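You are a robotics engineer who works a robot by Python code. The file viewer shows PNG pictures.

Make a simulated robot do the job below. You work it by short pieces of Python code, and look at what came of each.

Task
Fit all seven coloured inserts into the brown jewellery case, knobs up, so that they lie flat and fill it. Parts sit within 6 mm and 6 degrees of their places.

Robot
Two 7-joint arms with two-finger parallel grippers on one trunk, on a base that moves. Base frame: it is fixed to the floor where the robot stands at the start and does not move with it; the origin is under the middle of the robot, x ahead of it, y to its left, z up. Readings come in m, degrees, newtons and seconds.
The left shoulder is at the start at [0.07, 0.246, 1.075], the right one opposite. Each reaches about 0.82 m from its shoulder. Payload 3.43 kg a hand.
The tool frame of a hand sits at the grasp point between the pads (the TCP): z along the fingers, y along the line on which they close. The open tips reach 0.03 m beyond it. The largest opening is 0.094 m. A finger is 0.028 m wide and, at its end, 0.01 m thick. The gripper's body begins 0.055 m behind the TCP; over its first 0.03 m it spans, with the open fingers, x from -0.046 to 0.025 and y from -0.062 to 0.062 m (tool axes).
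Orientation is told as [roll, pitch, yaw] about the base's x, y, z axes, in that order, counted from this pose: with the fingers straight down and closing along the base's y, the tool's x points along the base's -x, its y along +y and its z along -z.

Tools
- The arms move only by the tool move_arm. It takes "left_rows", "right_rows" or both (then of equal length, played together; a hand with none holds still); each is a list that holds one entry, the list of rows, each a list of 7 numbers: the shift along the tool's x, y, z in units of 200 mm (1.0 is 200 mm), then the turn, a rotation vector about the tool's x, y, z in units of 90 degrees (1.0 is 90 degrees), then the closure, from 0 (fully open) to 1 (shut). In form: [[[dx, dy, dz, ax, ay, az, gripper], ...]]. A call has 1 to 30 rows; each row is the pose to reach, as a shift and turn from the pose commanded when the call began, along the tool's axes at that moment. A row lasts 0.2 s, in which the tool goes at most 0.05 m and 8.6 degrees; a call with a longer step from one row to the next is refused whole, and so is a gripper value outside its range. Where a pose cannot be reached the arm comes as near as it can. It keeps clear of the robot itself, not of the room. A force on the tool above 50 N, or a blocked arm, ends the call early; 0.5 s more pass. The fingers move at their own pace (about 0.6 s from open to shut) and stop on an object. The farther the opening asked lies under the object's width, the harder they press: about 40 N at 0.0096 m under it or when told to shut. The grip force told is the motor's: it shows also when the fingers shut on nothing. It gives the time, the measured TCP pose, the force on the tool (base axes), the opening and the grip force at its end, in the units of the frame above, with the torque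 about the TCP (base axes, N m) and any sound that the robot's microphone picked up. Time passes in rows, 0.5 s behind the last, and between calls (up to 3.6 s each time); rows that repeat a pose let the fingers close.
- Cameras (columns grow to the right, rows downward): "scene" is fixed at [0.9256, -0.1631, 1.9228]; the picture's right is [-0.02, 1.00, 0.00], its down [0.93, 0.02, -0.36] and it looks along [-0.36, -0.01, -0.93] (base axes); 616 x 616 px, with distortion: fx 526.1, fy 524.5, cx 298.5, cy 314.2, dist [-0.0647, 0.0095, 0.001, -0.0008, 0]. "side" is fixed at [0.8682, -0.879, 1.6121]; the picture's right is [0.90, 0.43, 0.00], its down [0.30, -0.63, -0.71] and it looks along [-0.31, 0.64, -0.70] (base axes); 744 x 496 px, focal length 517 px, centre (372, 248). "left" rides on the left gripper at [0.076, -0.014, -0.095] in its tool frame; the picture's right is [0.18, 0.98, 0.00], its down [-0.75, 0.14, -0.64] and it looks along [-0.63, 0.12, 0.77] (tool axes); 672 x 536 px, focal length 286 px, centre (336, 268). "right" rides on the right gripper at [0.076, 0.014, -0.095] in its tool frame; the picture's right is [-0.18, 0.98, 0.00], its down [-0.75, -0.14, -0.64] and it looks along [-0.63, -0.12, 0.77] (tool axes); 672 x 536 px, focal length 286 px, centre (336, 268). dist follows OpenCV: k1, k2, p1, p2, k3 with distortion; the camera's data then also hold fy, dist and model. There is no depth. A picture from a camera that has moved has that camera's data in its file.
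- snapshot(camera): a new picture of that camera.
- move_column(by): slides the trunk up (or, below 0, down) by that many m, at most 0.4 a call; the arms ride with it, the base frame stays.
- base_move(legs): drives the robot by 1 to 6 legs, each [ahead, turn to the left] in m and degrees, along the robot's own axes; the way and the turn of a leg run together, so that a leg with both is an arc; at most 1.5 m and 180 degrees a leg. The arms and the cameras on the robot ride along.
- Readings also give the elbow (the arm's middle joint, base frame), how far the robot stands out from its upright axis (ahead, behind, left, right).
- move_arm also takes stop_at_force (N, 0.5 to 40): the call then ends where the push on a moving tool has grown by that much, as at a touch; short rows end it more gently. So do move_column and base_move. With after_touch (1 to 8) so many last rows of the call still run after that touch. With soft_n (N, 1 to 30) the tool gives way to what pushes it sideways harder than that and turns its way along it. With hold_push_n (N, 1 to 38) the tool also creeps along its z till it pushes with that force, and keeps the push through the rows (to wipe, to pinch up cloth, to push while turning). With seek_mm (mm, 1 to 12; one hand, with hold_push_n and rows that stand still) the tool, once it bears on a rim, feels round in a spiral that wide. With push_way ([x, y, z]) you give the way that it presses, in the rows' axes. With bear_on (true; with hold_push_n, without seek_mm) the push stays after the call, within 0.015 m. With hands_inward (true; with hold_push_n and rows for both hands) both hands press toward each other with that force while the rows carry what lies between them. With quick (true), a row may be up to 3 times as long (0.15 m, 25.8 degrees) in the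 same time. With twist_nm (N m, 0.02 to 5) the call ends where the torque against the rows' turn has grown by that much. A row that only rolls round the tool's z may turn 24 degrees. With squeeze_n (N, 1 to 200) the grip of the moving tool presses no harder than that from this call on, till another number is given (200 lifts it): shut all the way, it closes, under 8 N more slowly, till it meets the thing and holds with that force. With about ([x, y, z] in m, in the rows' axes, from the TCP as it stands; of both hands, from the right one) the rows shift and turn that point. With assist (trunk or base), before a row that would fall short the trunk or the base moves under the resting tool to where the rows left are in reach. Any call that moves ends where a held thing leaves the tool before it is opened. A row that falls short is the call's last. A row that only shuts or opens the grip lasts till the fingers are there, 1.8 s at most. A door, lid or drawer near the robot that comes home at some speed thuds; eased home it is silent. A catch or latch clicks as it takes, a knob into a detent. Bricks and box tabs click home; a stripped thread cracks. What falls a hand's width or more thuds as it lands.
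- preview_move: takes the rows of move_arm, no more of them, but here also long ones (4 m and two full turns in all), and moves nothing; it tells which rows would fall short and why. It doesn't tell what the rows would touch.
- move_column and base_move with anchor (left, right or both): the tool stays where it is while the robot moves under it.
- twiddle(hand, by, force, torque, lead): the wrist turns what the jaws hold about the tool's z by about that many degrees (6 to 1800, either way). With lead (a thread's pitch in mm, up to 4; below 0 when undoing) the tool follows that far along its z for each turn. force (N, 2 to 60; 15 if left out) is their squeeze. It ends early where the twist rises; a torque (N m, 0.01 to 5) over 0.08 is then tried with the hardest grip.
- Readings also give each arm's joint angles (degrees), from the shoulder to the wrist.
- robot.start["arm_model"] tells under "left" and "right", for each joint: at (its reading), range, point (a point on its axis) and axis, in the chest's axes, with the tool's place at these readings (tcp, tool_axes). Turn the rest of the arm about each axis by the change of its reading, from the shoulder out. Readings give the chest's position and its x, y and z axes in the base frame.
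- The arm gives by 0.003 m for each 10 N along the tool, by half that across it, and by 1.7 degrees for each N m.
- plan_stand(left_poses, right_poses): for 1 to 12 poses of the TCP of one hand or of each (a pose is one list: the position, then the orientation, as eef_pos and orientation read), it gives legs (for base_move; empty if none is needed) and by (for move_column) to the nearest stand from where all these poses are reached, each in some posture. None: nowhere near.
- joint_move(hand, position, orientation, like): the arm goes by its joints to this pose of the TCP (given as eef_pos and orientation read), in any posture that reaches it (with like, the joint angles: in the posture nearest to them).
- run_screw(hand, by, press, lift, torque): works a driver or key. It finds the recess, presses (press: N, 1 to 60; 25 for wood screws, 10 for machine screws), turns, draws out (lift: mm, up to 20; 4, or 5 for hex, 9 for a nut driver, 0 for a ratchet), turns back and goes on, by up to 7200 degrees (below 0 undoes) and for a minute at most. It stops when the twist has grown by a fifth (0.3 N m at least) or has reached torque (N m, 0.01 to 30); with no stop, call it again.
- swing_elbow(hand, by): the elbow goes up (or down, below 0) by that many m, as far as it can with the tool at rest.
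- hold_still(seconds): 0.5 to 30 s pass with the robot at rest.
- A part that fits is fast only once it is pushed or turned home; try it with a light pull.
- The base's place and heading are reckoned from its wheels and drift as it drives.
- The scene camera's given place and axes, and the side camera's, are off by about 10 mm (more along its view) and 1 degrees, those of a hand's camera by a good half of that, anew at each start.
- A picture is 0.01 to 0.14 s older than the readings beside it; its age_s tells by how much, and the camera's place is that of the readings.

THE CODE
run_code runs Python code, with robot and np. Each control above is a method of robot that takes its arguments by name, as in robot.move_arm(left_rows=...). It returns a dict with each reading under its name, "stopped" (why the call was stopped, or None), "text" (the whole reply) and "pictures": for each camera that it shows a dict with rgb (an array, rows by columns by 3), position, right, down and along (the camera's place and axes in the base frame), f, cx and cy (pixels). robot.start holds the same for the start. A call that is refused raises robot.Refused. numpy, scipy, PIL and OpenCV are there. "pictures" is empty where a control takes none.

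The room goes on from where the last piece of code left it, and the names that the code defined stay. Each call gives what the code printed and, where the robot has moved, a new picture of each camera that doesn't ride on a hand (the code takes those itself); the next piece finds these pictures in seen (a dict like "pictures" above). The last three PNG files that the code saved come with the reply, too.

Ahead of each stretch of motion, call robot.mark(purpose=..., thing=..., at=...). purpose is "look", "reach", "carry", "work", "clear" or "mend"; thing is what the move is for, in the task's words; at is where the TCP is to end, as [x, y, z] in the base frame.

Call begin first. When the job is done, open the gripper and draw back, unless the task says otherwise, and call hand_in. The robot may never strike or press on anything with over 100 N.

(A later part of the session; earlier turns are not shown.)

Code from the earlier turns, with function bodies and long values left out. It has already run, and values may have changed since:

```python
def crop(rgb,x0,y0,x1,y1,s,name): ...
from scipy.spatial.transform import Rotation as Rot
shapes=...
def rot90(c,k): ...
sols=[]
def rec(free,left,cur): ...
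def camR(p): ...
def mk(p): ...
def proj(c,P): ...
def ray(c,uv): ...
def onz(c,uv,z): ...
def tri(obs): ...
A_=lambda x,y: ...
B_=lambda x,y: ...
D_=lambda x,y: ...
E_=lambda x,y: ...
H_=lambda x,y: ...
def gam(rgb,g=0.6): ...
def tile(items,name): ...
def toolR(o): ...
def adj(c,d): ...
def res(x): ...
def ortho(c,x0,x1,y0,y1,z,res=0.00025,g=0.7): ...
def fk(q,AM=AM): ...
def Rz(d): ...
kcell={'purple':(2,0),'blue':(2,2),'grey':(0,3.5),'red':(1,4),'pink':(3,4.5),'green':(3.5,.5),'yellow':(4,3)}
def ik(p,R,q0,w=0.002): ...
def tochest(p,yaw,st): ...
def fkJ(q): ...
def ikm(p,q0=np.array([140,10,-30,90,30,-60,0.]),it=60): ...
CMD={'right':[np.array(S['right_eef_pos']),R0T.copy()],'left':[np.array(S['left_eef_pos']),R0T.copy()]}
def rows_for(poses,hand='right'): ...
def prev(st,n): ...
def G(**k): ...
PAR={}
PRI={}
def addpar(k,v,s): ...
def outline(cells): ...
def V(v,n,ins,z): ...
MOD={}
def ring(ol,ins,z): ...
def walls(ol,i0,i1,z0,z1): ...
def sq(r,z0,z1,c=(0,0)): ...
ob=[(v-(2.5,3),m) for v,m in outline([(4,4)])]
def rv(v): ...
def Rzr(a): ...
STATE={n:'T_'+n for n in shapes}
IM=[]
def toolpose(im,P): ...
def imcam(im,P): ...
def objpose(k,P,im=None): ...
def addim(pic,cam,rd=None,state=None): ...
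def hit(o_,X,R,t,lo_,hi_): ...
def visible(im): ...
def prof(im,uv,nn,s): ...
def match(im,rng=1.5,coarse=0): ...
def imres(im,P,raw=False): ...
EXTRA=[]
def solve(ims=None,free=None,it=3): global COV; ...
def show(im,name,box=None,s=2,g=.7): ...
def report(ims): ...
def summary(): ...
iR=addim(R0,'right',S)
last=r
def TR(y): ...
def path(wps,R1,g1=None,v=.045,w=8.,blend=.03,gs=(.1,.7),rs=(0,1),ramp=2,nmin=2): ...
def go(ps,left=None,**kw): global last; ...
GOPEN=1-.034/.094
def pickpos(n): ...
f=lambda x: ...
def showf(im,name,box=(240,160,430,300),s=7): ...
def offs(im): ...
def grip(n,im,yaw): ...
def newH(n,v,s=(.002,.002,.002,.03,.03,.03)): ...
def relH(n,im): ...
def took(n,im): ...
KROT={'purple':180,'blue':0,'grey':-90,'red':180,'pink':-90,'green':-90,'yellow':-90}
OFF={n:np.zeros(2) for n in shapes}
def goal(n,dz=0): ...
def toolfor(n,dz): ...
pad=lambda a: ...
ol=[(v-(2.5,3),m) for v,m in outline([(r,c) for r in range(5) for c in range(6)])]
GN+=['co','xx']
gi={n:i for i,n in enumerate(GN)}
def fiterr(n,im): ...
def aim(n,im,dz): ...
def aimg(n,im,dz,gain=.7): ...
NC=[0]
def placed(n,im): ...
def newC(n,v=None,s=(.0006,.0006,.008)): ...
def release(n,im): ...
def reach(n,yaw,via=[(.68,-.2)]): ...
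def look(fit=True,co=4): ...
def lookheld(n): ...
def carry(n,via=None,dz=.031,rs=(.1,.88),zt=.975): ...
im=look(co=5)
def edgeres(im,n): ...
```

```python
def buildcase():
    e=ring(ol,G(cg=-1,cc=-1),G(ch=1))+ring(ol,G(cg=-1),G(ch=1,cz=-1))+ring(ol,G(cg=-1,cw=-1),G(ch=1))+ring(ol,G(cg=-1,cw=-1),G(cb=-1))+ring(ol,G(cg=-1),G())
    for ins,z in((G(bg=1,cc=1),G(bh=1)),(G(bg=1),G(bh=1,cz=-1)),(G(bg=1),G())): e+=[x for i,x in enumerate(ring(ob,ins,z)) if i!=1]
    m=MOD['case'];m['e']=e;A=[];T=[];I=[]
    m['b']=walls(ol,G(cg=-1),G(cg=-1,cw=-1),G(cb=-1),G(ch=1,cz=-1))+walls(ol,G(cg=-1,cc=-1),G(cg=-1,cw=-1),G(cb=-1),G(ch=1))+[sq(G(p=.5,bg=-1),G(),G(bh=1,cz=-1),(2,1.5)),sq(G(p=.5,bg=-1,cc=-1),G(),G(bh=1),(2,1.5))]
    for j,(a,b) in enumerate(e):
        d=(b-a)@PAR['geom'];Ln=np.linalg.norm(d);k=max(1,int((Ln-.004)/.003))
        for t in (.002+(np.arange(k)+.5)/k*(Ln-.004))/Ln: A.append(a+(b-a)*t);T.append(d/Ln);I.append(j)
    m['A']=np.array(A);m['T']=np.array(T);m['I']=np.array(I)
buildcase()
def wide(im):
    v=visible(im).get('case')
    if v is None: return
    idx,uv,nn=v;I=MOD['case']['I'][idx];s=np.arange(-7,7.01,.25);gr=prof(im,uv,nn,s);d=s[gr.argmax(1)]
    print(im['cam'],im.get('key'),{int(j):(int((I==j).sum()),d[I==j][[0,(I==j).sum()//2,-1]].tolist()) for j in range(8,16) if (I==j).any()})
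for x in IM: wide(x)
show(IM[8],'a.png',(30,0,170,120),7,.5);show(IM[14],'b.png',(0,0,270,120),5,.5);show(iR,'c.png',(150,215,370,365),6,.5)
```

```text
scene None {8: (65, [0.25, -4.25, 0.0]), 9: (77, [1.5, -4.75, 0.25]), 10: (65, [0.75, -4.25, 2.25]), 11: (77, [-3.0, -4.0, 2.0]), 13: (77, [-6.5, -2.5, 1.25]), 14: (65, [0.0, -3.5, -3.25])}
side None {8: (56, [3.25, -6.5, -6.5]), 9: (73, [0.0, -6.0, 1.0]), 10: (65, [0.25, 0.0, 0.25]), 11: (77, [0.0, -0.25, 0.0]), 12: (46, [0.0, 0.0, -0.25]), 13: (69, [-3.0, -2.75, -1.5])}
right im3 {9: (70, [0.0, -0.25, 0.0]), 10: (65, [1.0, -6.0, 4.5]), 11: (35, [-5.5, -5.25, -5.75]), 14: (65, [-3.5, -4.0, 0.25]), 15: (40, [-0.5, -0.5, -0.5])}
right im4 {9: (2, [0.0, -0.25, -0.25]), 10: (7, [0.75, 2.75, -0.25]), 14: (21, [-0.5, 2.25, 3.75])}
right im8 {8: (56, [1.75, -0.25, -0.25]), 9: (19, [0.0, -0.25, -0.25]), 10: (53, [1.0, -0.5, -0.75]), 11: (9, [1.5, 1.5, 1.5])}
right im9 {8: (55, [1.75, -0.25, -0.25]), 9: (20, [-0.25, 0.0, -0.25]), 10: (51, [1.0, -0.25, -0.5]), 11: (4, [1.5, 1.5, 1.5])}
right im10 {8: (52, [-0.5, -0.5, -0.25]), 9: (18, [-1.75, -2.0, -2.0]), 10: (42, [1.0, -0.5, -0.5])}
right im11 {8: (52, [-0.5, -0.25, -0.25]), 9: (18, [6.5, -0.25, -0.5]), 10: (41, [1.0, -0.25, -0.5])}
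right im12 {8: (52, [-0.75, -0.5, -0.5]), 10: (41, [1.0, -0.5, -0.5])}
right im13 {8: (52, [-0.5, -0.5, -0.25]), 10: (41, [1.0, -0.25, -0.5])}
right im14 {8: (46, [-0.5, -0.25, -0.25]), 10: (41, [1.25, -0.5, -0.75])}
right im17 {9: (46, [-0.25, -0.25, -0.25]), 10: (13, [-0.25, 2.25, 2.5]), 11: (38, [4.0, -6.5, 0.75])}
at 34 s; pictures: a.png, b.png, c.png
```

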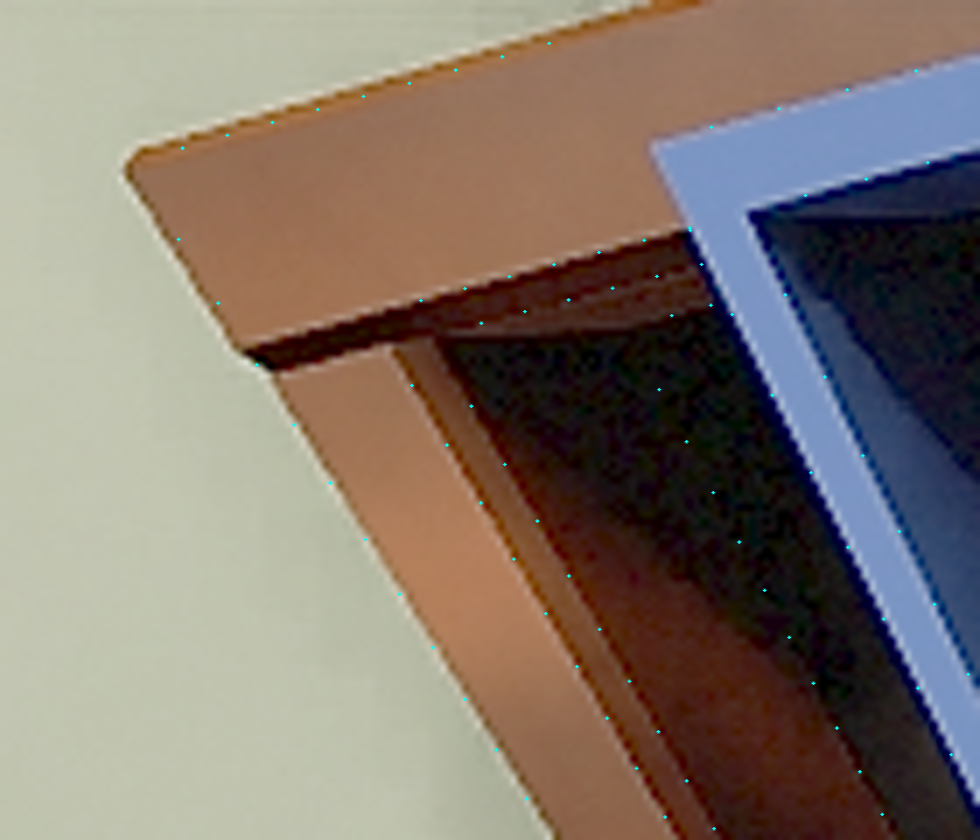

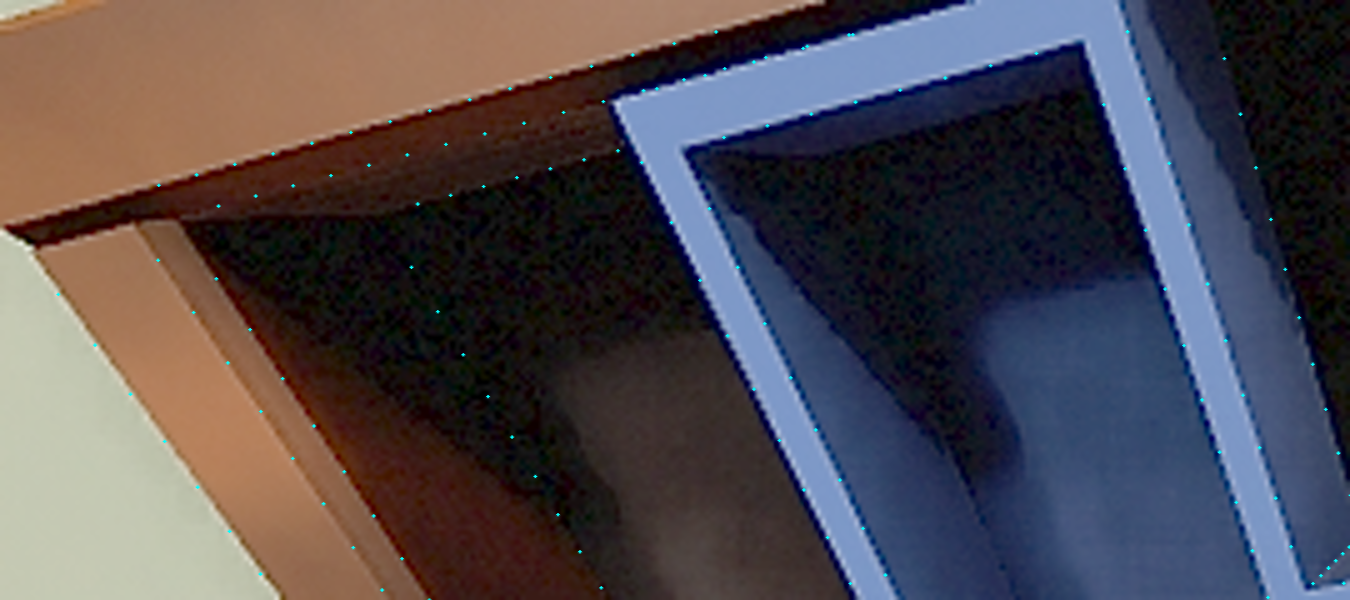

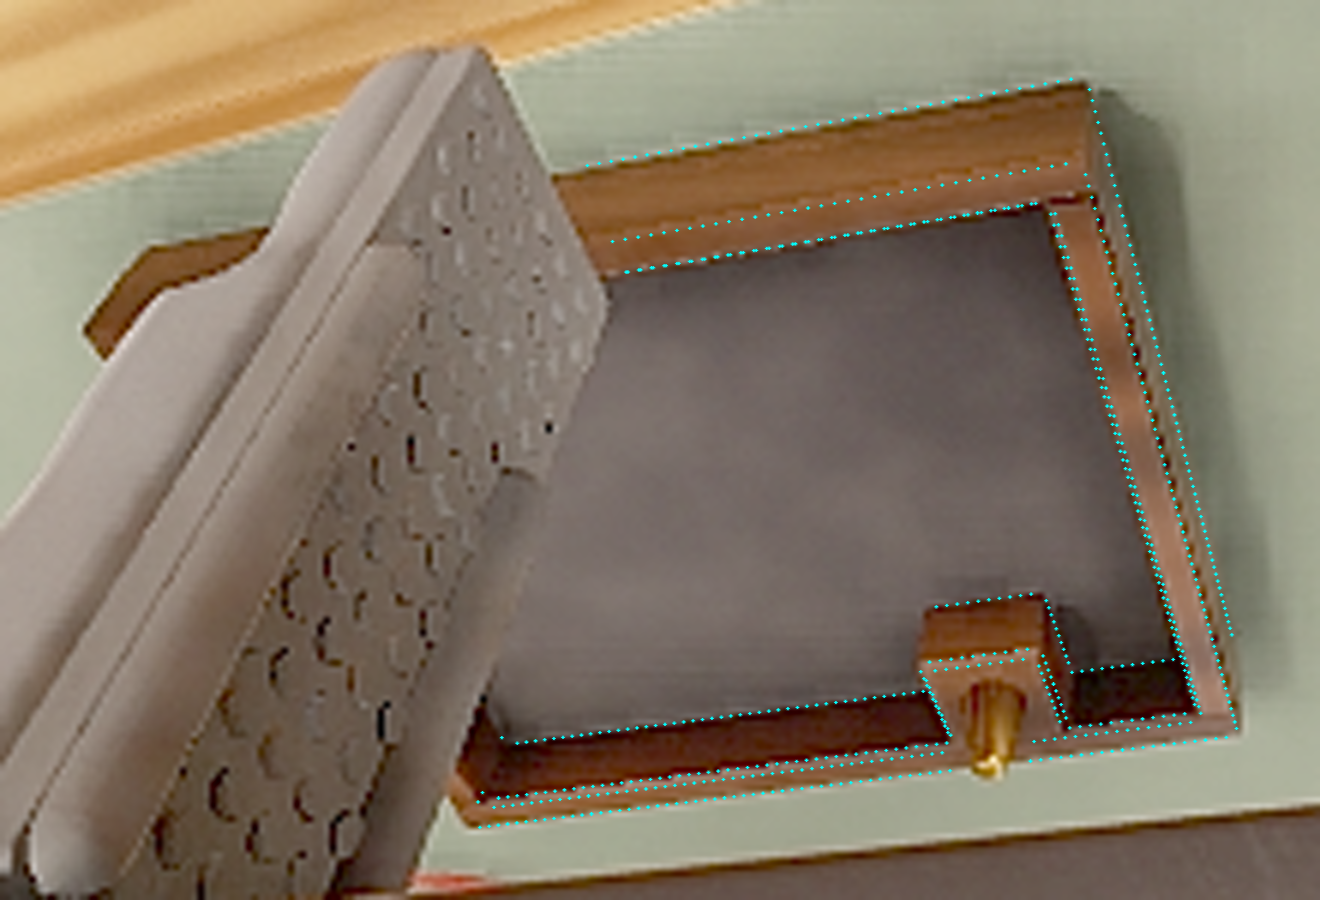

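```python
def buildcase():
    e=ring(ol,G(cg=-1,cc=-1),G(ch=1))+ring(ol,G(cg=-1),G(ch=1,cz=-1))+ring(ol,G(cg=-1,cw=-1,co=1),G(ch=1))+ring(ol,G(cg=-1,cw=-1),G(ch=1,xx=-1))+ring(ol,G(cg=-1),G())
    for ins,z in((G(bg=1,cc=1),G(bh=1)),(G(bg=1),G(bh=1,cz=-1)),(G(bg=1),G())): e+=[x for i,x in enumerate(ring(ob,ins,z)) if i!=1]
    m=MOD['case'];m['e']=e;A=[];T=[];I=[]
    m['b']=walls(ol,G(cg=-1),G(cg=-1,cw=-.5),G(cb=-1),G(ch=1,cz=-1))+walls(ol,G(cg=-1,cw=-.5),G(cg=-1,cw=-1),G(cb=-1),G(ch=1,xx=-1))+walls(ol,G(cg=-1,cc=-1),G(cg=-1,cw=-1,co=1),G(cb=-1),G(ch=1))+[sq(G(p=.5,bg=-1),G(),G(bh=1,cz=-1),(2,1.5)),sq(G(p=.5,bg=-1,cc=-1),G(),G(bh=1),(2,1.5))]
    for j,(a,b) in enumerate(e):
        d=(b-a)@PAR['geom'];Ln=np.linalg.norm(d);k=(60,72)[j%2] if j<20 else 10;mg=.012 if 8<=j<16 else .002
        for t in (mg+(np.arange(k)+.5)/k*(Ln-2*mg))/Ln: A.append(a+(b-a)*t);T.append(d/Ln);I.append(j)
    m['A']=np.array(A);m['T']=np.array(T);m['I']=np.array(I)
for k,v in dict(cw=.011,co=.001,xx=.001).items(): PAR['geom'][gi[k]]=v;PRI['geom'][0][gi[k]]=v
buildcase()
_vis0=visible
def visible(im):
    out=_vis0(im);c=imcam(im,PAR);g=PAR['geom'];bx=[]
    for n,k in im['state'].items():
        if k[0]=='H':
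            R,t=objpose(k,PAR,im)
            for b in MOD[n]['b']: q=b@g;bx.append((R,t,q.min(0)-[.0012,.0012,0],q.max(0)+[.0012,.0012,0]))
    for n in list(out):
        idx,uv,nn=out[n];ok=np.ones(len(idx),bool)
        if n=='case':
            I=MOD[n]['I'][idx];ok&=~((I>=8)&(I<12)&np.isin(idx+264,idx))
        if im['state'][n][0]!='H':
            R,t=objpose(im['state'][n],PAR,im);X=(MOD[n]['A'][idx]@g)@R.T+t
            for b in bx: ok&=~hit(c['t'],X,*b)
        if ok.any(): out[n]=(idx[ok],uv[ok],nn[ok])
        else: del out[n]
    return out
for rg in(3,2,1.5,1.2,1.2):
    for x in IM: match(x,rg if x is im else 1.2)
    solve()
report(IM[6:]);summary();fiterr('grey',im);fiterr('blue',im);fiterr('blue',IM[14])
for x in (IM[8],IM[14],im): wide(x);edgeres(x,'case')
show(im,'a.png',(220,0,400,220),6,.55);show(im,'b.png',(300,250,400,360),9,.55)
```

```text
right im6 [-0.6  0.7  0.3 -0.5 -0.5 -0.8] {'blue': (240, 0.08), 'green': (114, 0.17), 'purple': (50, 0.26), 'pink': (224, 0.1)}
right im7 [ 0.3 -0.2  1.2  0.7 -1.5 -0.1] {'blue': (166, 0.07), 'green': (13, 0.14), 'purple': (10, 0.16), 'pink': (95, 0.15)}
right im8 [-0.1  0.6  0.1 -0.7  4.5  3.2] {'blue': (164, 0.07), 'case': (526, 0.09)}
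right im9 [ 0.1  0.6 -0.   0.4 -2.8 -0.1] {'blue': (166, 0.07), 'case': (509, 0.09)}
right im10 [-0.6 -0.5 -1.  -1.1 -0.2 -0.4] {'blue': (165, 0.07), 'case': (459, 0.07)}
right im11 [ 1.  -0.3  0.7  0.   0.3 -0.1] {'blue': (165, 0.06), 'case': (516, 0.07)}
right im12 [-0.  -0.1  0.8 -0.1  1.3 -1. ] {'blue': (166, 0.05), 'case': (497, 0.07)}
right im13 [ 0.   0.7 -1.4 -0.5 -0.4 -0.4] {'blue': (166, 0.05), 'case': (491, 0.06)}
right im14 [-0.3  0.5 -1.5  0.4  0.6 -0.9] {'blue': (189, 0.07), 'case': (488, 0.08)}
right im15 [-0.4 -0.4 -0.   1.1 -0.1  0.6] {'red': (41, 0.14), 'green': (101, 0.22), 'purple': (198, 0.19), 'grey': (189, 0.16), 'pink': (24, 0.11)}
right im16 [0.  0.1 0.3 0.5 0.9 0.1] {'red': (8, 0.1), 'green': (20, 0.1), 'purple': (247, 0.21), 'grey': (124, 0.15)}
right im17 [-0.  -1.  -0.2  1.4  1.5 -0.3] {'blue': (142, 0.08), 'grey': (124, 0.22), 'case': (393, 0.14)}
{'p': 35.98, 'g': 0.58, 'w': 3.02, 'h': 23.71, 'kh': 43.0, 'kr': 7.5, 'kb': 29.0, 'cg': 0.43, 'cw': 10.73, 'ch': 22.11, 'cb': 12.0, 'bh': 22.06, 'bg': 0.57, 'cc': 1.42, 'cz': 2.15, 'co': 0.81, 'xx': 0.9} [0.8431] [0.8509]
he [-3.1  2.4  6.5 10.9 12.7 -2. ] [0.2 0.2 0.2 0.5 0.4 0.8]
T_yellow [533.3, -38.6, 9.67]
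T_red [560.5, 60.4, 5.32]
C2_blue [665.6, -541.5, 1.76]
T_green [796.6, -6.8, 5.47]
T_purple [576.1, 219.9, -17.21]
H7_grey [-0.37, 0.41, -56.16, 0.01, 0.52, -0.07]
T_pink [760.9, 212.4, 9.63]
C_case [665.7, -523.4, 1.63]
grey off [ 0.39  0.05 33.3 ] rot [ 0.42 -0.12 -0.04] corners min/max [3.500e-01 3.000e-02 3.274e+01] [ 0.44  0.06 33.86]
blue off [-0.53 -0.17  0.  ] rot [0.   0.   0.12] corners min/max [-0.57 -0.36  0.  ] [-0.42 -0.05  0.  ]
blue off [-0.53 -0.16  0.  ] rot [0.   0.   0.15] corners min/max [-0.57 -0.4   0.  ] [-0.38 -0.02  0.  ]
right im8 {9: (17, [0.25, 0.25, 0.25]), 11: (1, [2.5, 2.5, 2.5]), 12: (54, [-0.25, 0.0, -0.25]), 14: (51, [0.0, 0.0, -0.25]), 15: (5, [0.25, 0.0, 0.0])}
im8 case {0: (53, -0.05), 1: (17, -0.09), 2: (51, -0.04), 3: (6, -0.04), 4: (54, -0.04), 5: (17, -0.05), 6: (52, -0.06), 7: (6, 0.04), 9: (17, -0.08), 11: (1, -0.3), 12: (54, 0.14), 14: (51, 0.1), 15: (5, -0.08), 16: (19, -0.05), 17: (3, -0.37), 18: (45, -0.03), 19: (6, -0.04), 20: (9, 0.0), 21: (8, -0.36), 22: (8, 0.05), 23: (5, 0.01), 24: (9, 0.24), 25: (10, 0.12), 26: (10, -0.08), 28: (10, -0.04)}
right im14 {12: (47, [0.0, 0.0, 0.0]), 14: (39, [0.0, 0.0, 0.0])}
im14 case {0: (45, 0.02), 1: (23, -0.01), 2: (45, 0.04), 3: (15, -0.06), 4: (46, -0.0), 5: (23, -0.07), 6: (47, 0.01), 7: (12, 0.14), 12: (47, 0.0), 14: (39, -0.08), 16: (34, 0.08), 17: (18, 0.05), 18: (51, -0.0), 19: (7, 0.15), 21: (8, -0.07), 22: (7, -0.22), 24: (9, 0.19), 25: (8, 0.08), 28: (4, -0.13)}
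right im17 {9: (1, [-0.25, -0.25, -0.25]), 10: (1, [0.25, 0.25, 0.25]), 13: (47, [0.0, 0.25, 0.0]), 14: (9, [-2.25, 0.5, 0.5]), 15: (34, [-4.0, -3.25, -0.25])}
im17 case {1: (34, -0.04), 2: (26, -0.16), 4: (30, 0.03), 5: (47, 0.0), 6: (16, 0.7), 9: (1, 0.26), 10: (1, -0.22), 13: (47, -0.07), 14: (9, -0.53), 15: (34, 0.01), 16: (23, 0.09), 17: (45, 0.02), 18: (19, 0.54), 20: (7, -0.77), 21: (9, 0.08), 22: (6, 0.05), 23: (8, -0.06), 24: (9, -0.28), 25: (10, -0.19), 27: (7, 0.03), 28: (5, -0.18)}
at 34 s; pictures: a.png, b.png
```

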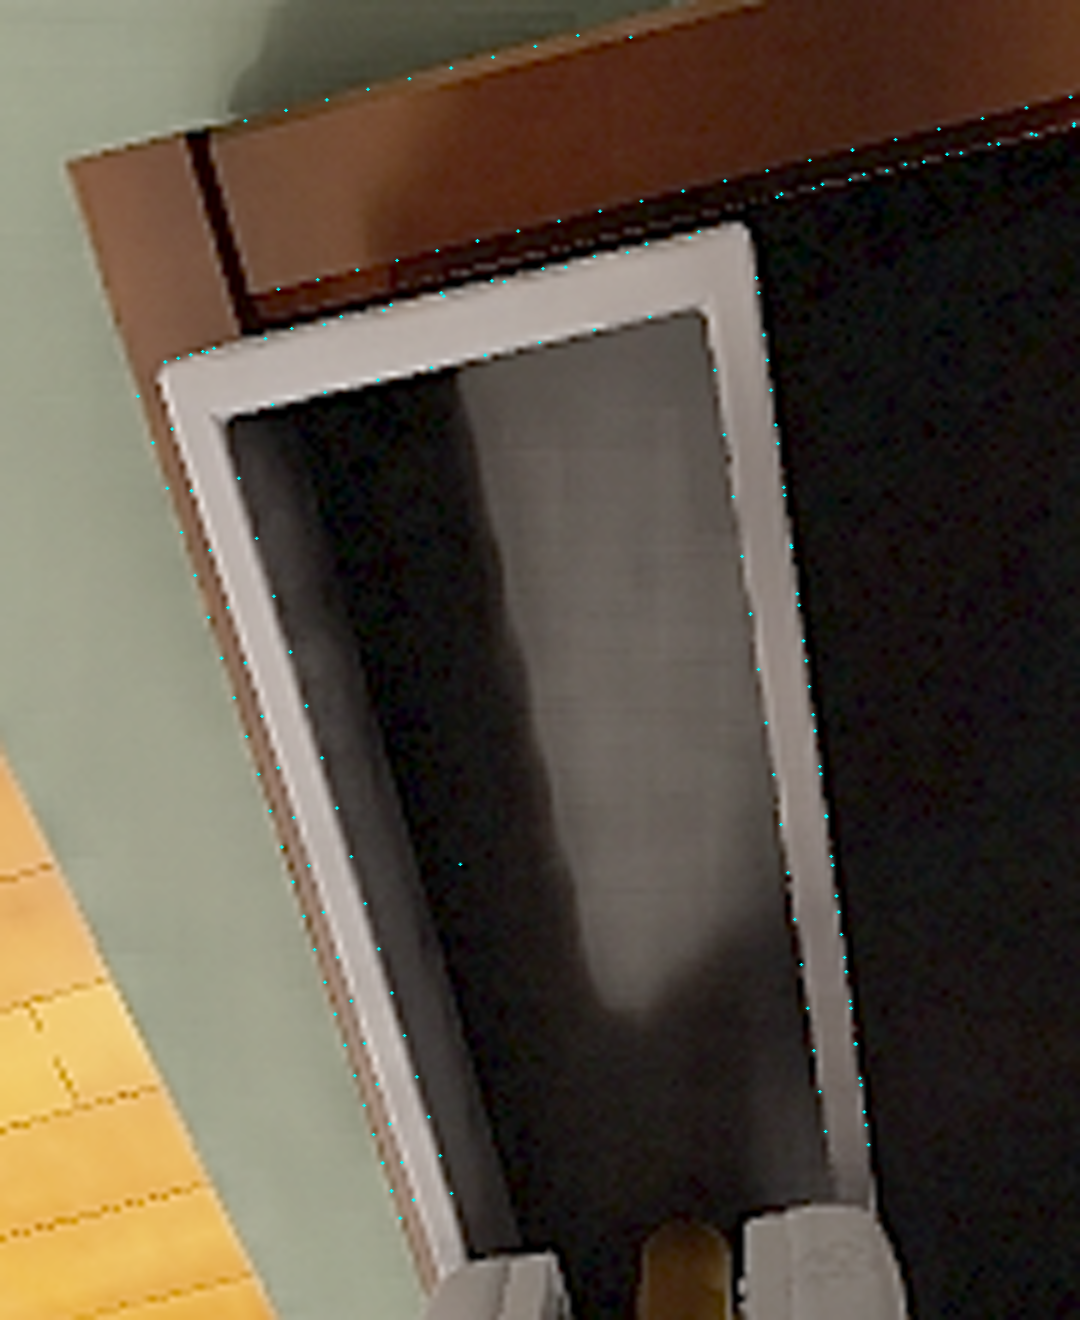

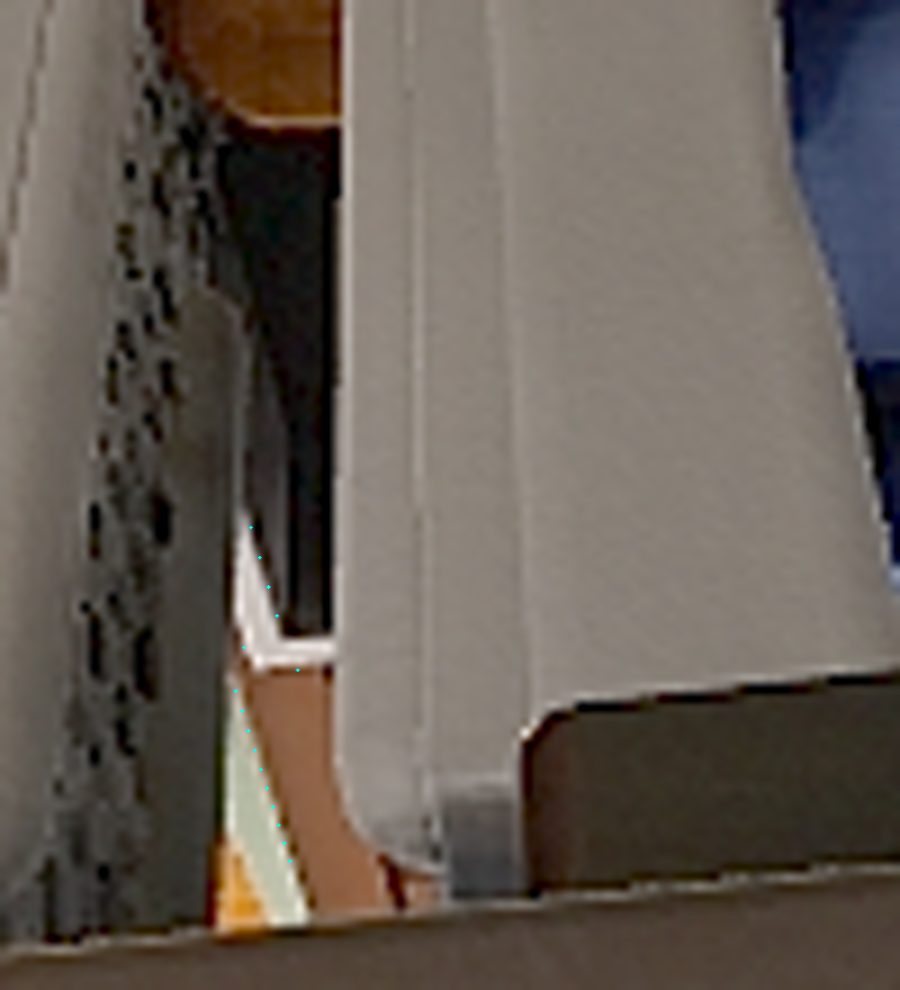

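```python
SOL=sols[0];owner={c:n for n,f in SOL.items() for c in f}
def disp(n,im,q):
    Rc,tc=objpose(im['state']['case'],PAR);p=PAR['geom'][0];r_,c_=kcell[n]
    loc=Rz(KROT[n]).T@(q-np.array([(r_-2)*p,(c_-2.5)*p,0]));R,t=objpose(im['state'][n],PAR,im);return (R@loc+t-tc)@Rc-q
def gaps(n,im):
    g=dict(zip(GN,PAR['geom']));out={}
    for (r_,c_) in SOL[n]:
        for d,nm in(((-1,0),'-x'),((1,0),'+x'),((0,-1),'-y'),((0,1),'+y')):
            nb=(r_+d[0],c_+d[1]);o_=owner.get(nb,'block' if nb==(4,4) else 'wall')
            if o_==n or (o_ in shapes and im['state'][o_][0]=='T'): continue
            for s in(-.48,.48):
                q=np.array([r_-2+d[0]*.5+s*d[1],c_-2.5+d[1]*.5+s*d[0],0])*g['p']
                v=g['g']+{'wall':g['cg'],'block':g['bg']}.get(o_,g['g'])+((disp(o_,im,q) if o_ in shapes else 0)-disp(n,im,q))[:2]@d
                out[nm+' '+o_]=min(out.get(nm+' '+o_,99),round(float(v*1000),2))
    print('gaps',dict(sorted(out.items())));return out
def score(im):
    e=imres(im,PAR,True);return sum((im['obs'][n][3]*np.exp(-(e[n]/.4)**2)).sum() for n in e)-.5*((PAR[im['key']]/PRI[im['key']][1])**2).sum()
def look(fit=True,co=4):
    im=addim(robot.snapshot(camera='right')['pictures']['right'],'right',last);im['cmd']=[x.copy() for x in CMD['right']]
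    if fit: fitim(im,co)
    return im
def fitim(im,co=4):
    key=im['key'];fr=[key]+[k for k in im['state'].values() if k[0]=='H']
    new=[k for n,k in im['state'].items() if not any(x['state'].get(n)==k and n in x['obs'] for x in IM if x is not im)]
    P0={k:PAR[k].copy() for k in fr+new};res_=[]
    for c0,d in [(co,(0,0,0)),(0,(0,0,0)),(0,(1,0,0)),(0,(-1,0,0)),(0,(0,1,0)),(0,(0,-1,0)),(0,(0,0,1)),(0,(0,0,-1))]:
        PAR.update({k:v.copy() for k,v in P0.items()});PAR[key][:3]+=np.array(d)*.001
        for j,(c_,rg) in enumerate(((c0,2 if c0 else 3),(0,2),(0,1.2))): match(im,rg,c_);solve([im],fr+(new if j else []))
        res_.append((score(im),{k:PAR[k].copy() for k in P0}))
    PAR.update(max(res_,key=lambda r:r[0])[1]);match(im,1.2);solve(it=2);match(im,1.2);solve(it=1);report([im])
    R,p=toolpose(im,PAR);print('scores',[int(r[0]) for r in res_],'seen-cmd',((p-im['cmd'][0])*1000).round(2),np.degrees(Rot.from_matrix(R@im['cmd'][1].T).as_rotvec()).round(2))
gaps('grey',im)
OFF['grey']=np.array([-.0005,.0001])
p,R=aimg('grey',im,.026,1.)
go(path([p],R,None,v=.004,ramp=0))
im=look(co=3);fiterr('grey',im);gaps('grey',im)
```

```text
gaps {'+x blue': 0.22, '+y wall': 0.95, '-x wall': 1.35, '-y blue': 1.48}
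t 34.6 2 rows [0.594, -0.4899, 0.9341] [-0.4, 0.2, -88.3] err [ 2.  -0.1  3.2] [ 0.28 -0.29  0.13] F [0.8, -0.6, -0.7] w 0.0135 40.3 q [152.8, 35.5, -72.4, 105.8, 38.4, -42.6, 30.7]  
right im18 [-0.3 -0.3 -1.5 -2.3  0.9 -0.6] {'blue': (139, 0.08), 'grey': (123, 0.23), 'case': (347, 0.12)}
scores [433, 432, 280, 432, 379, 433, 171, 433] seen-cmd [ 1.73 -0.41  1.73] [ 0.15 -0.23  0.1 ]
grey off [ 1.35 -0.45 25.4 ] rot [-0.   -0.03  0.03] corners min/max [ 1.31 -0.46 25.39] [ 1.39 -0.44 25.42]
gaps {'+x blue': -0.27, '+y wall': 1.36, '-x wall': 1.83, '-y blue': 1.18}
at 35 s; pictures: scene, side
```

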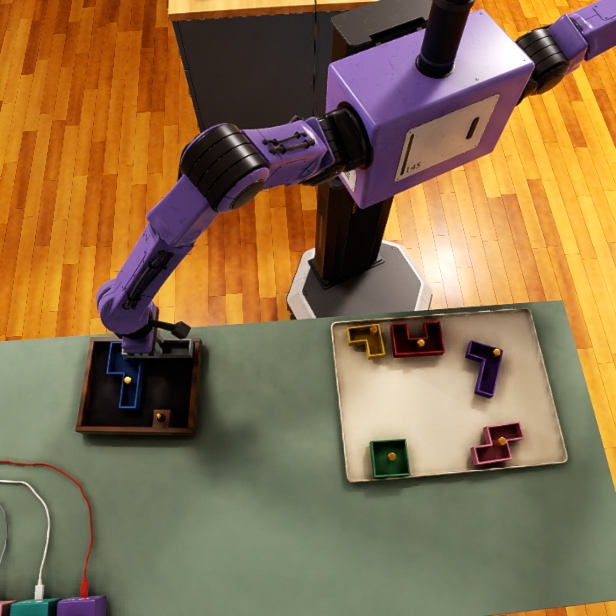

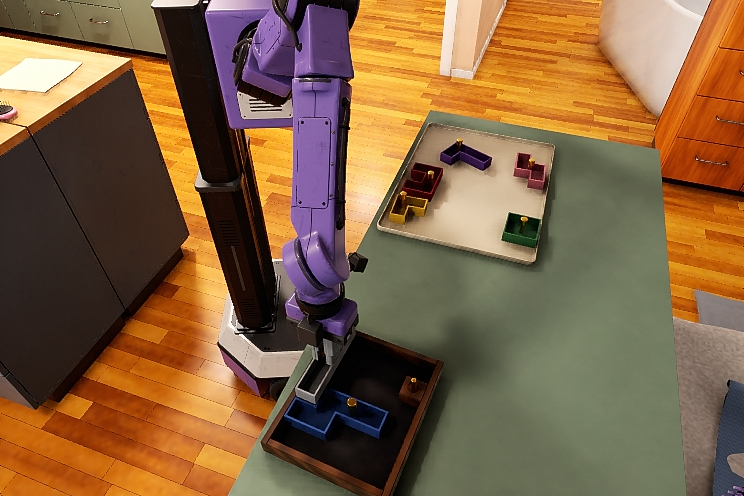

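```python
def insert(n,im,dz=.0025,gain=1.,F=4):
    p,R=aimg(n,im,dz,gain);p0=CMD['right'][0]
    zs=[p0[2]-.0005,p0[2]-.003];k=int(np.ceil((zs[-1]-p[2])/.0048));zs+=list(np.linspace(zs[-1],p[2],k+1)[1:])
    go([(np.r_[p[:2],z],R,1.) for z in zs],stop_at_force=F)
    newH(n,PAR[STATE[n]],(.0005,.0005,.0003,.01,.01,.01))
    im=look(co=3);fiterr(n,im);gaps(n,im);return im
im=insert('grey',im);show(im,'a.png',g=.55)
```

```text
t 36.4 7 rows [0.5936, -0.4909, 0.9088] [-0.3, 0.2, -88.3] err [ 3.  -1.5  0.8] [ 0.28 -0.42  0.17] F [-0.7, 0.1, -0.5] w 0.0135 40.0 q [151.7, 38.9, -70.7, 104.9, 38.0, -39.3, 29.3]  
right im19 [-1.2  0.5  0.4 -0.9  1.1 -0.6] {'blue': (145, 0.1), 'grey': (123, 0.19), 'case': (247, 0.1)}
scores [370, 370, 233, 371, 371, 268, 370, 371] seen-cmd [ 1.77 -1.04  1.23] [ 0.23 -0.36  0.13]
grey off [-0.06 -0.69  2.26] rot [-0.34 -0.03  0.08] corners min/max [-0.16 -0.71  1.83] [ 0.04 -0.66  2.69]
gaps {'+x blue': 1.09, '+y wall': 1.57, '-x wall': 0.35, '-y blue': 0.87}
at 36 s; pictures: scene, side, a.png
```

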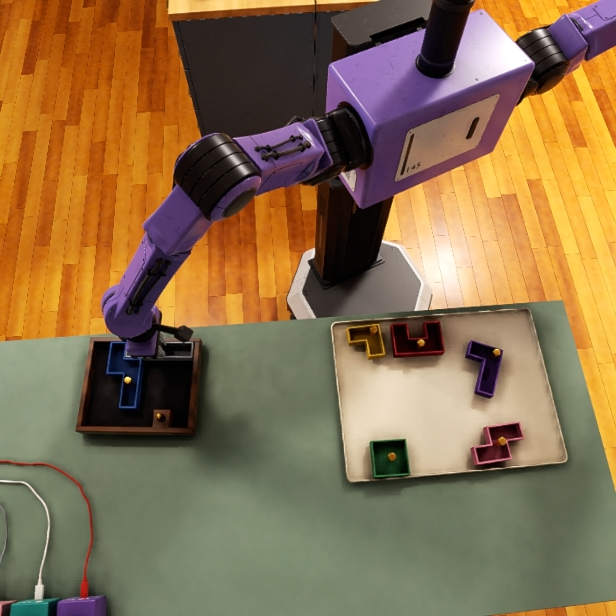

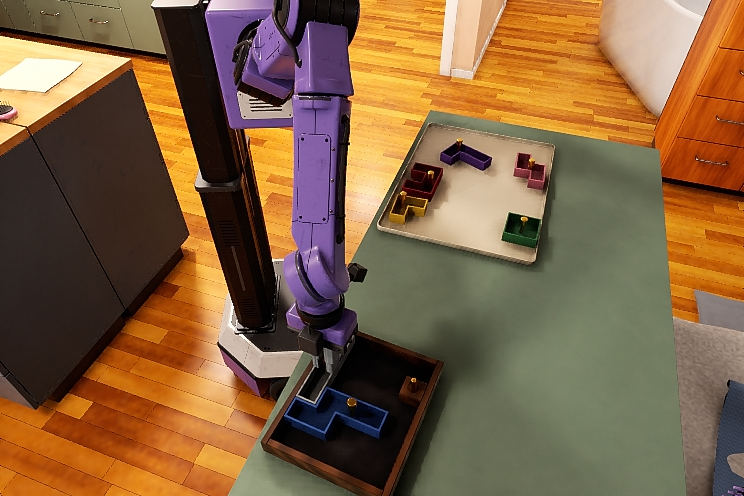

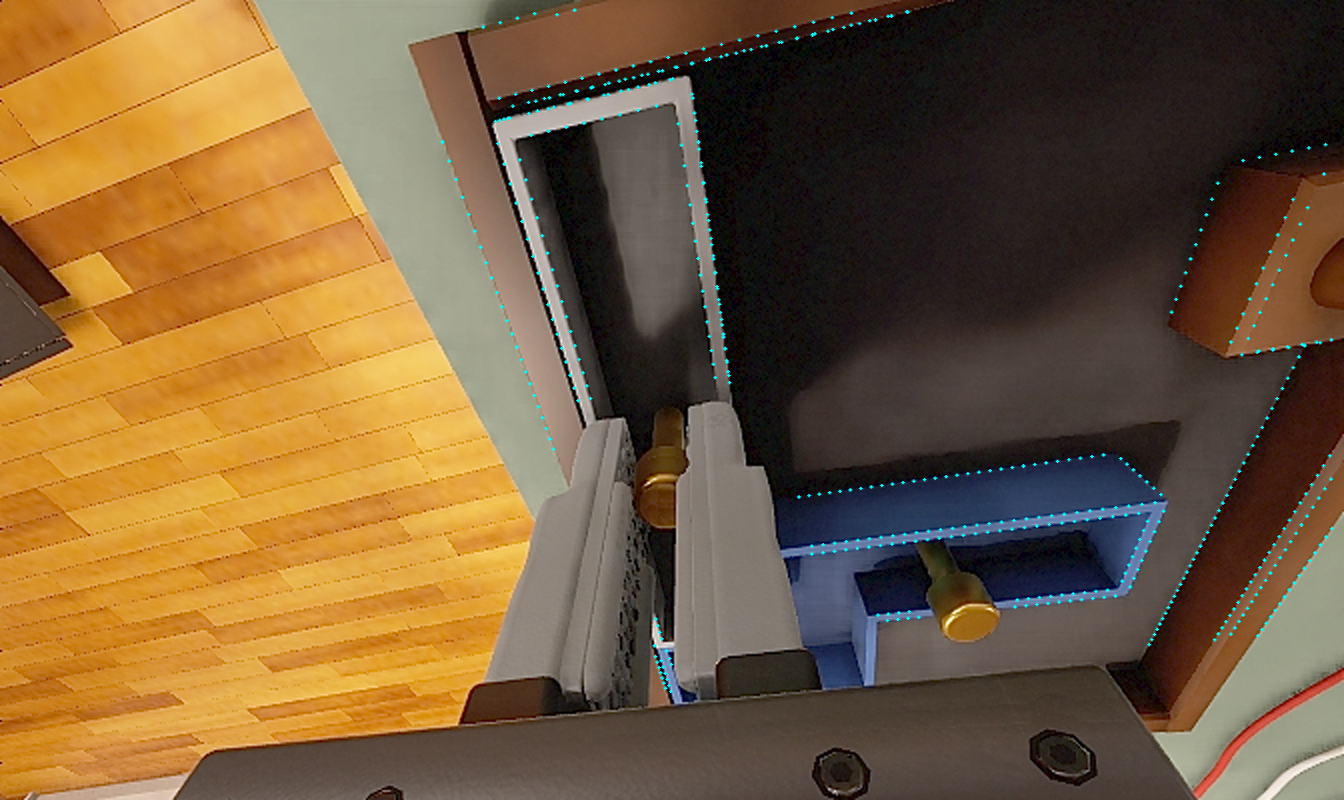

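```python
def settle(n,im,gain=.7,dz=-.0001):
    p,R=aimg(n,im,dz,gain)
    go(path([p],R,None,v=.0015,ramp=0))
    newH(n,PAR[STATE[n]],(.0005,.0005,.0003,.01,.01,.01))
    im=look(co=3);fiterr(n,im);gaps(n,im);return im
im=settle('grey',im)
```

```text
t 37.0 2 rows [0.5924, -0.4892, 0.9076] [-0.3, 0.1, -88.3] err [ 1.7 -0.1  2. ] [-0.06 -0.44  0.22] F [0.8, 0.1, 2.2] w 0.0135 39.8 q [151.6, 39.1, -70.5, 105.0, 38.0, -38.9, 29.1]  
right im20 [ 0.2 -0.3 -0.  -0.6  0.6 -1.1] {'blue': (145, 0.09), 'grey': (123, 0.2), 'case': (240, 0.09)}
scores [401, 401, 401, 395, 361, 401, 402, 401] seen-cmd [ 1.87 -0.36  1.91] [-0.09 -0.4   0.16]
grey off [0.16 0.1  0.65] rot [-0.5  -0.03  0.04] corners min/max [0.11 0.08 0.03] [0.2  0.11 1.28]
gaps {'+x blue': 0.9, '+y wall': 0.81, '-x wall': 0.62, '-y blue': 1.61}
at 37 s; pictures: scene, side
```

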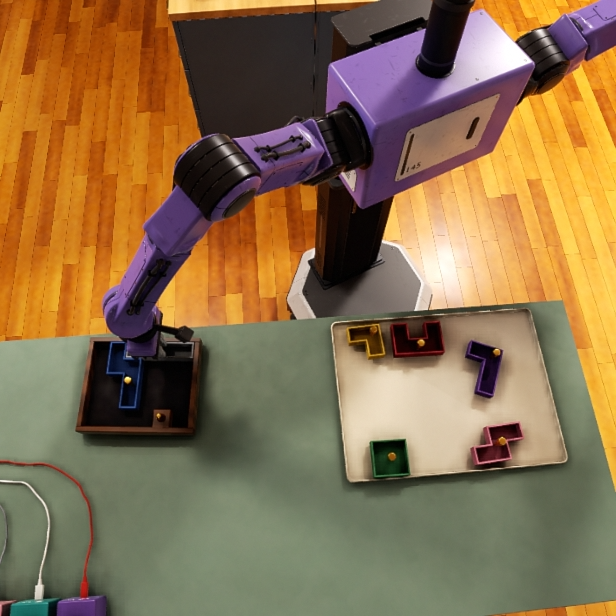

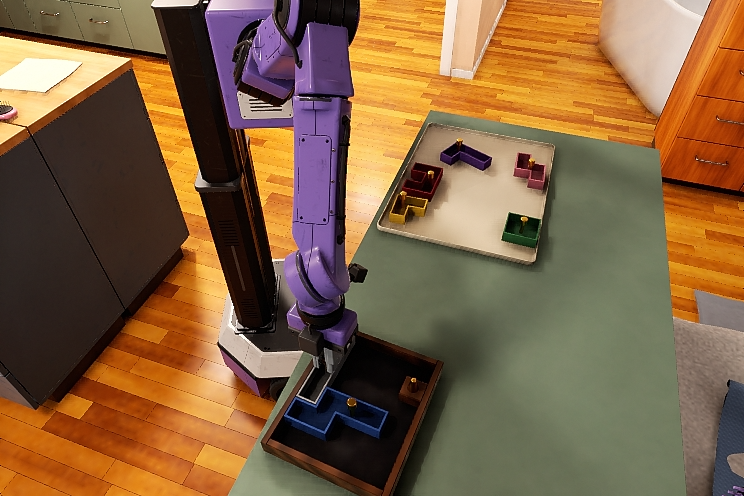

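```python
def placed(n,im):
    R,t=objpose(im['state'][n],PAR,im);newC(n,[t[0],t[1],np.arctan2(R[1,0],R[0,0])])
release('grey',im)
im=look(co=3);gaps('grey',im)
reach('red',50.3,[(.64,-.18)])
im=look();show(im,'a.png')
```

```text
t 37.8 2 rows [0.5922, -0.489, 0.9067] [-0.8, 0.1, -88.3] err [1.5 0.1 1.1] [-0.07  0.06  0.22] F [0.2, -0.2, 0.4] w 0.0258 0.0 q [151.0, 39.2, -70.2, 104.7, 37.8, -39.2, 29.6]  
right im21 [-0.1 -0.4 -0.4 -0.3  0.6 -0.1] {'blue': (104, 0.68), 'grey': (95, 0.29), 'case': (281, 0.13)}
scores [237, 228, 237, 228, 218, 240, 246, 230] seen-cmd [ 1.38 -0.29  0.69] [-0.09  0.09  0.22]
gaps {'+x blue': 0.51, '+y wall': 0.44, '-x wall': 0.96, '-y blue': 1.85}
t 43.0 23 rows [0.5608, 0.0597, 0.9309] [-0.1, -0.4, 50.4] err [ 0.2 -0.7  2.7] [ 0.24 -0.33  0.1 ] F [-0.2, 0.7, 0.7] w 0.0348 0.0 q [149.2, -9.3, 12.1, 124.6, 10.9, -26.7, -3.2]  
right im22 [ 0.1  0.4 -0.9 -0.3  0.2  0.3] {'yellow': (103, 0.1), 'red': (240, 0.06), 'green': (186, 0.19), 'purple': (42, 0.11)}
scores [467, 468, 467, 467, 468, 315, 469, 467] seen-cmd [ 0.31 -0.22  1.78] [ 0.22 -0.32  0.12]
at 43 s; pictures: scene, side, a.png
```

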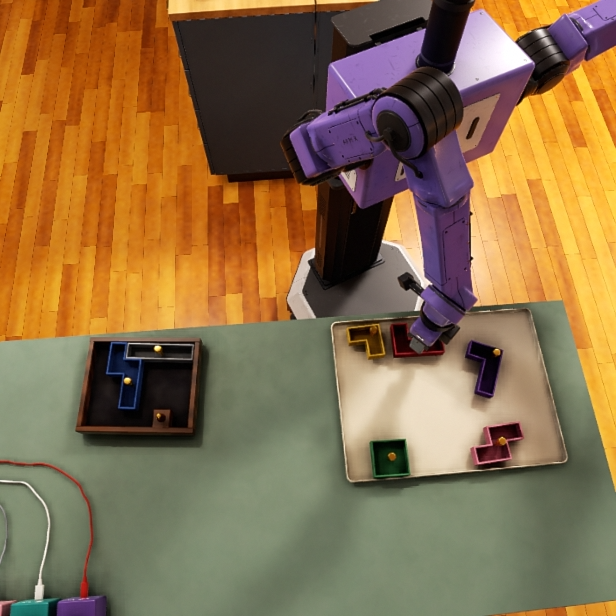

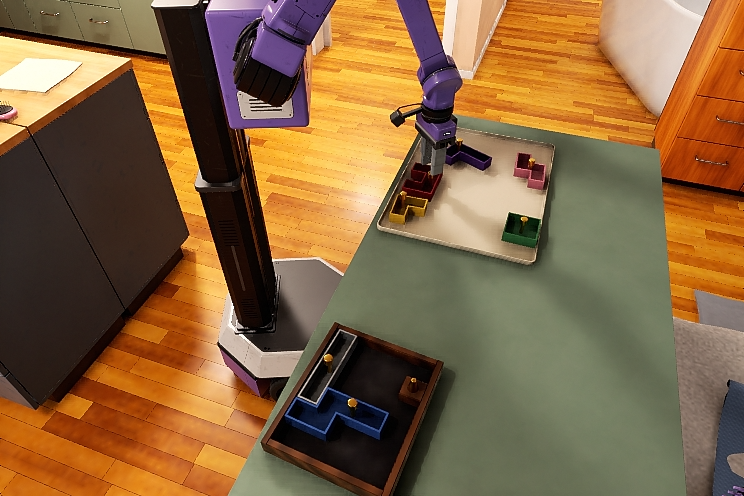

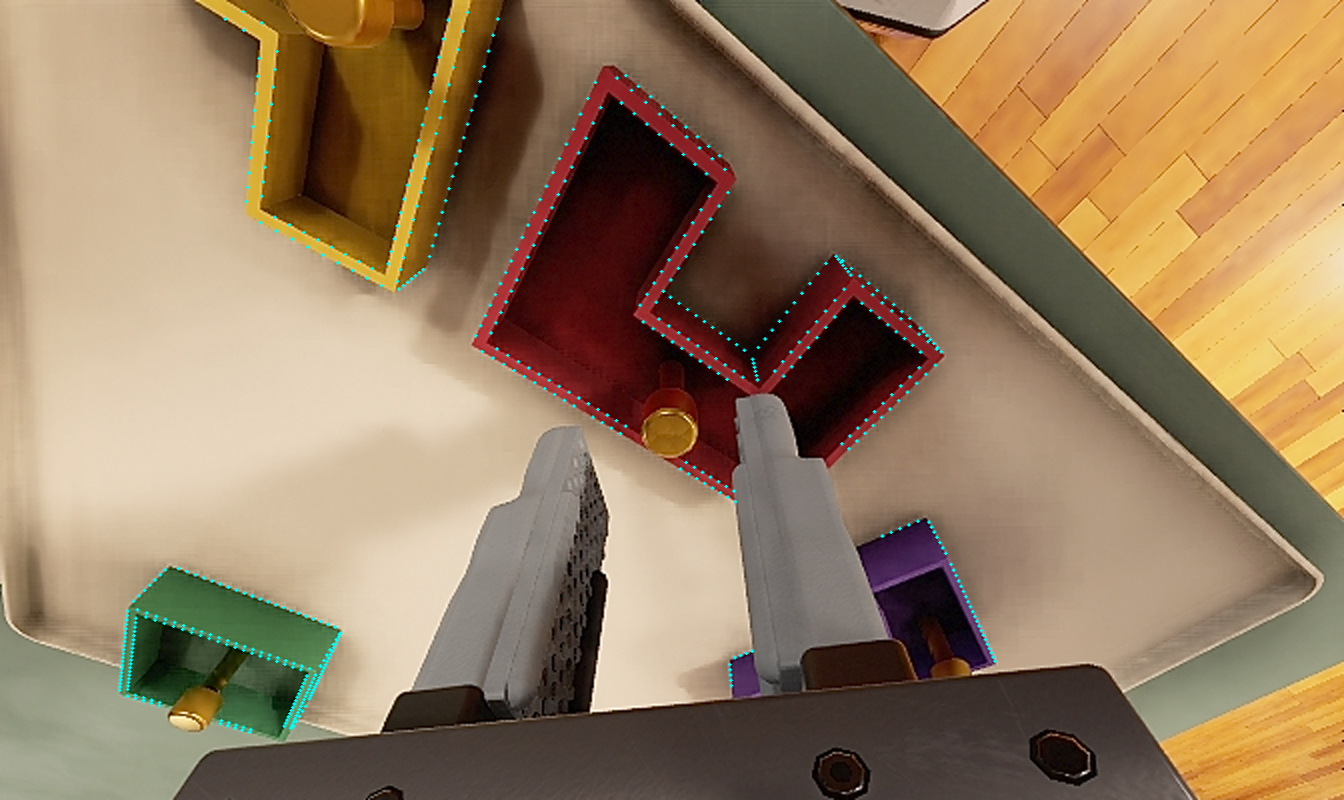

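```python
x=IM[21];newC('blue',s=(.002,.002,.02));newC('grey',s=(.002,.002,.02));x['state'].update(blue=STATE['blue'],grey=STATE['grey']);PAR[x['key']][:]=0
def refit(x,names,co=6):
    fr=[x['key']]+[x['state'][n] for n in names]
    for c_,rg in((co,2),(3,2),(0,2),(0,1.5),(0,1.2)): match(x,rg,c_);solve([x],fr)
    report([x])
refit(x,['blue','grey']);fiterr('blue',x);fiterr('grey',x);gaps('grey',x);show(x,'a.png',g=.55)
tile([(seen['scene']['rgb'],65,325,215,450,7,.6)],'b.png')
```

```text
right im21 [-0.2 -0.4 -0.3 -0.9  0.  -1.3] {'blue': (140, 0.11), 'grey': (142, 0.29), 'case': (292, 0.1)}
blue off [ 0.9  -0.74  0.  ] rot [ 0.   0.  -0.6] corners min/max [ 0.34 -1.31  0.  ] [1.08 0.2  0.  ]
grey off [3.17 0.38 0.  ] rot [ 0.  0. -1.] corners min/max [1.92 0.06 0.  ] [4.42 0.7  0.  ]
gaps {'+x blue': 0.22, '+y wall': 0.24, '-x wall': 2.43, '-y blue': 1.52}
at 43 s; pictures: a.png, b.png
```

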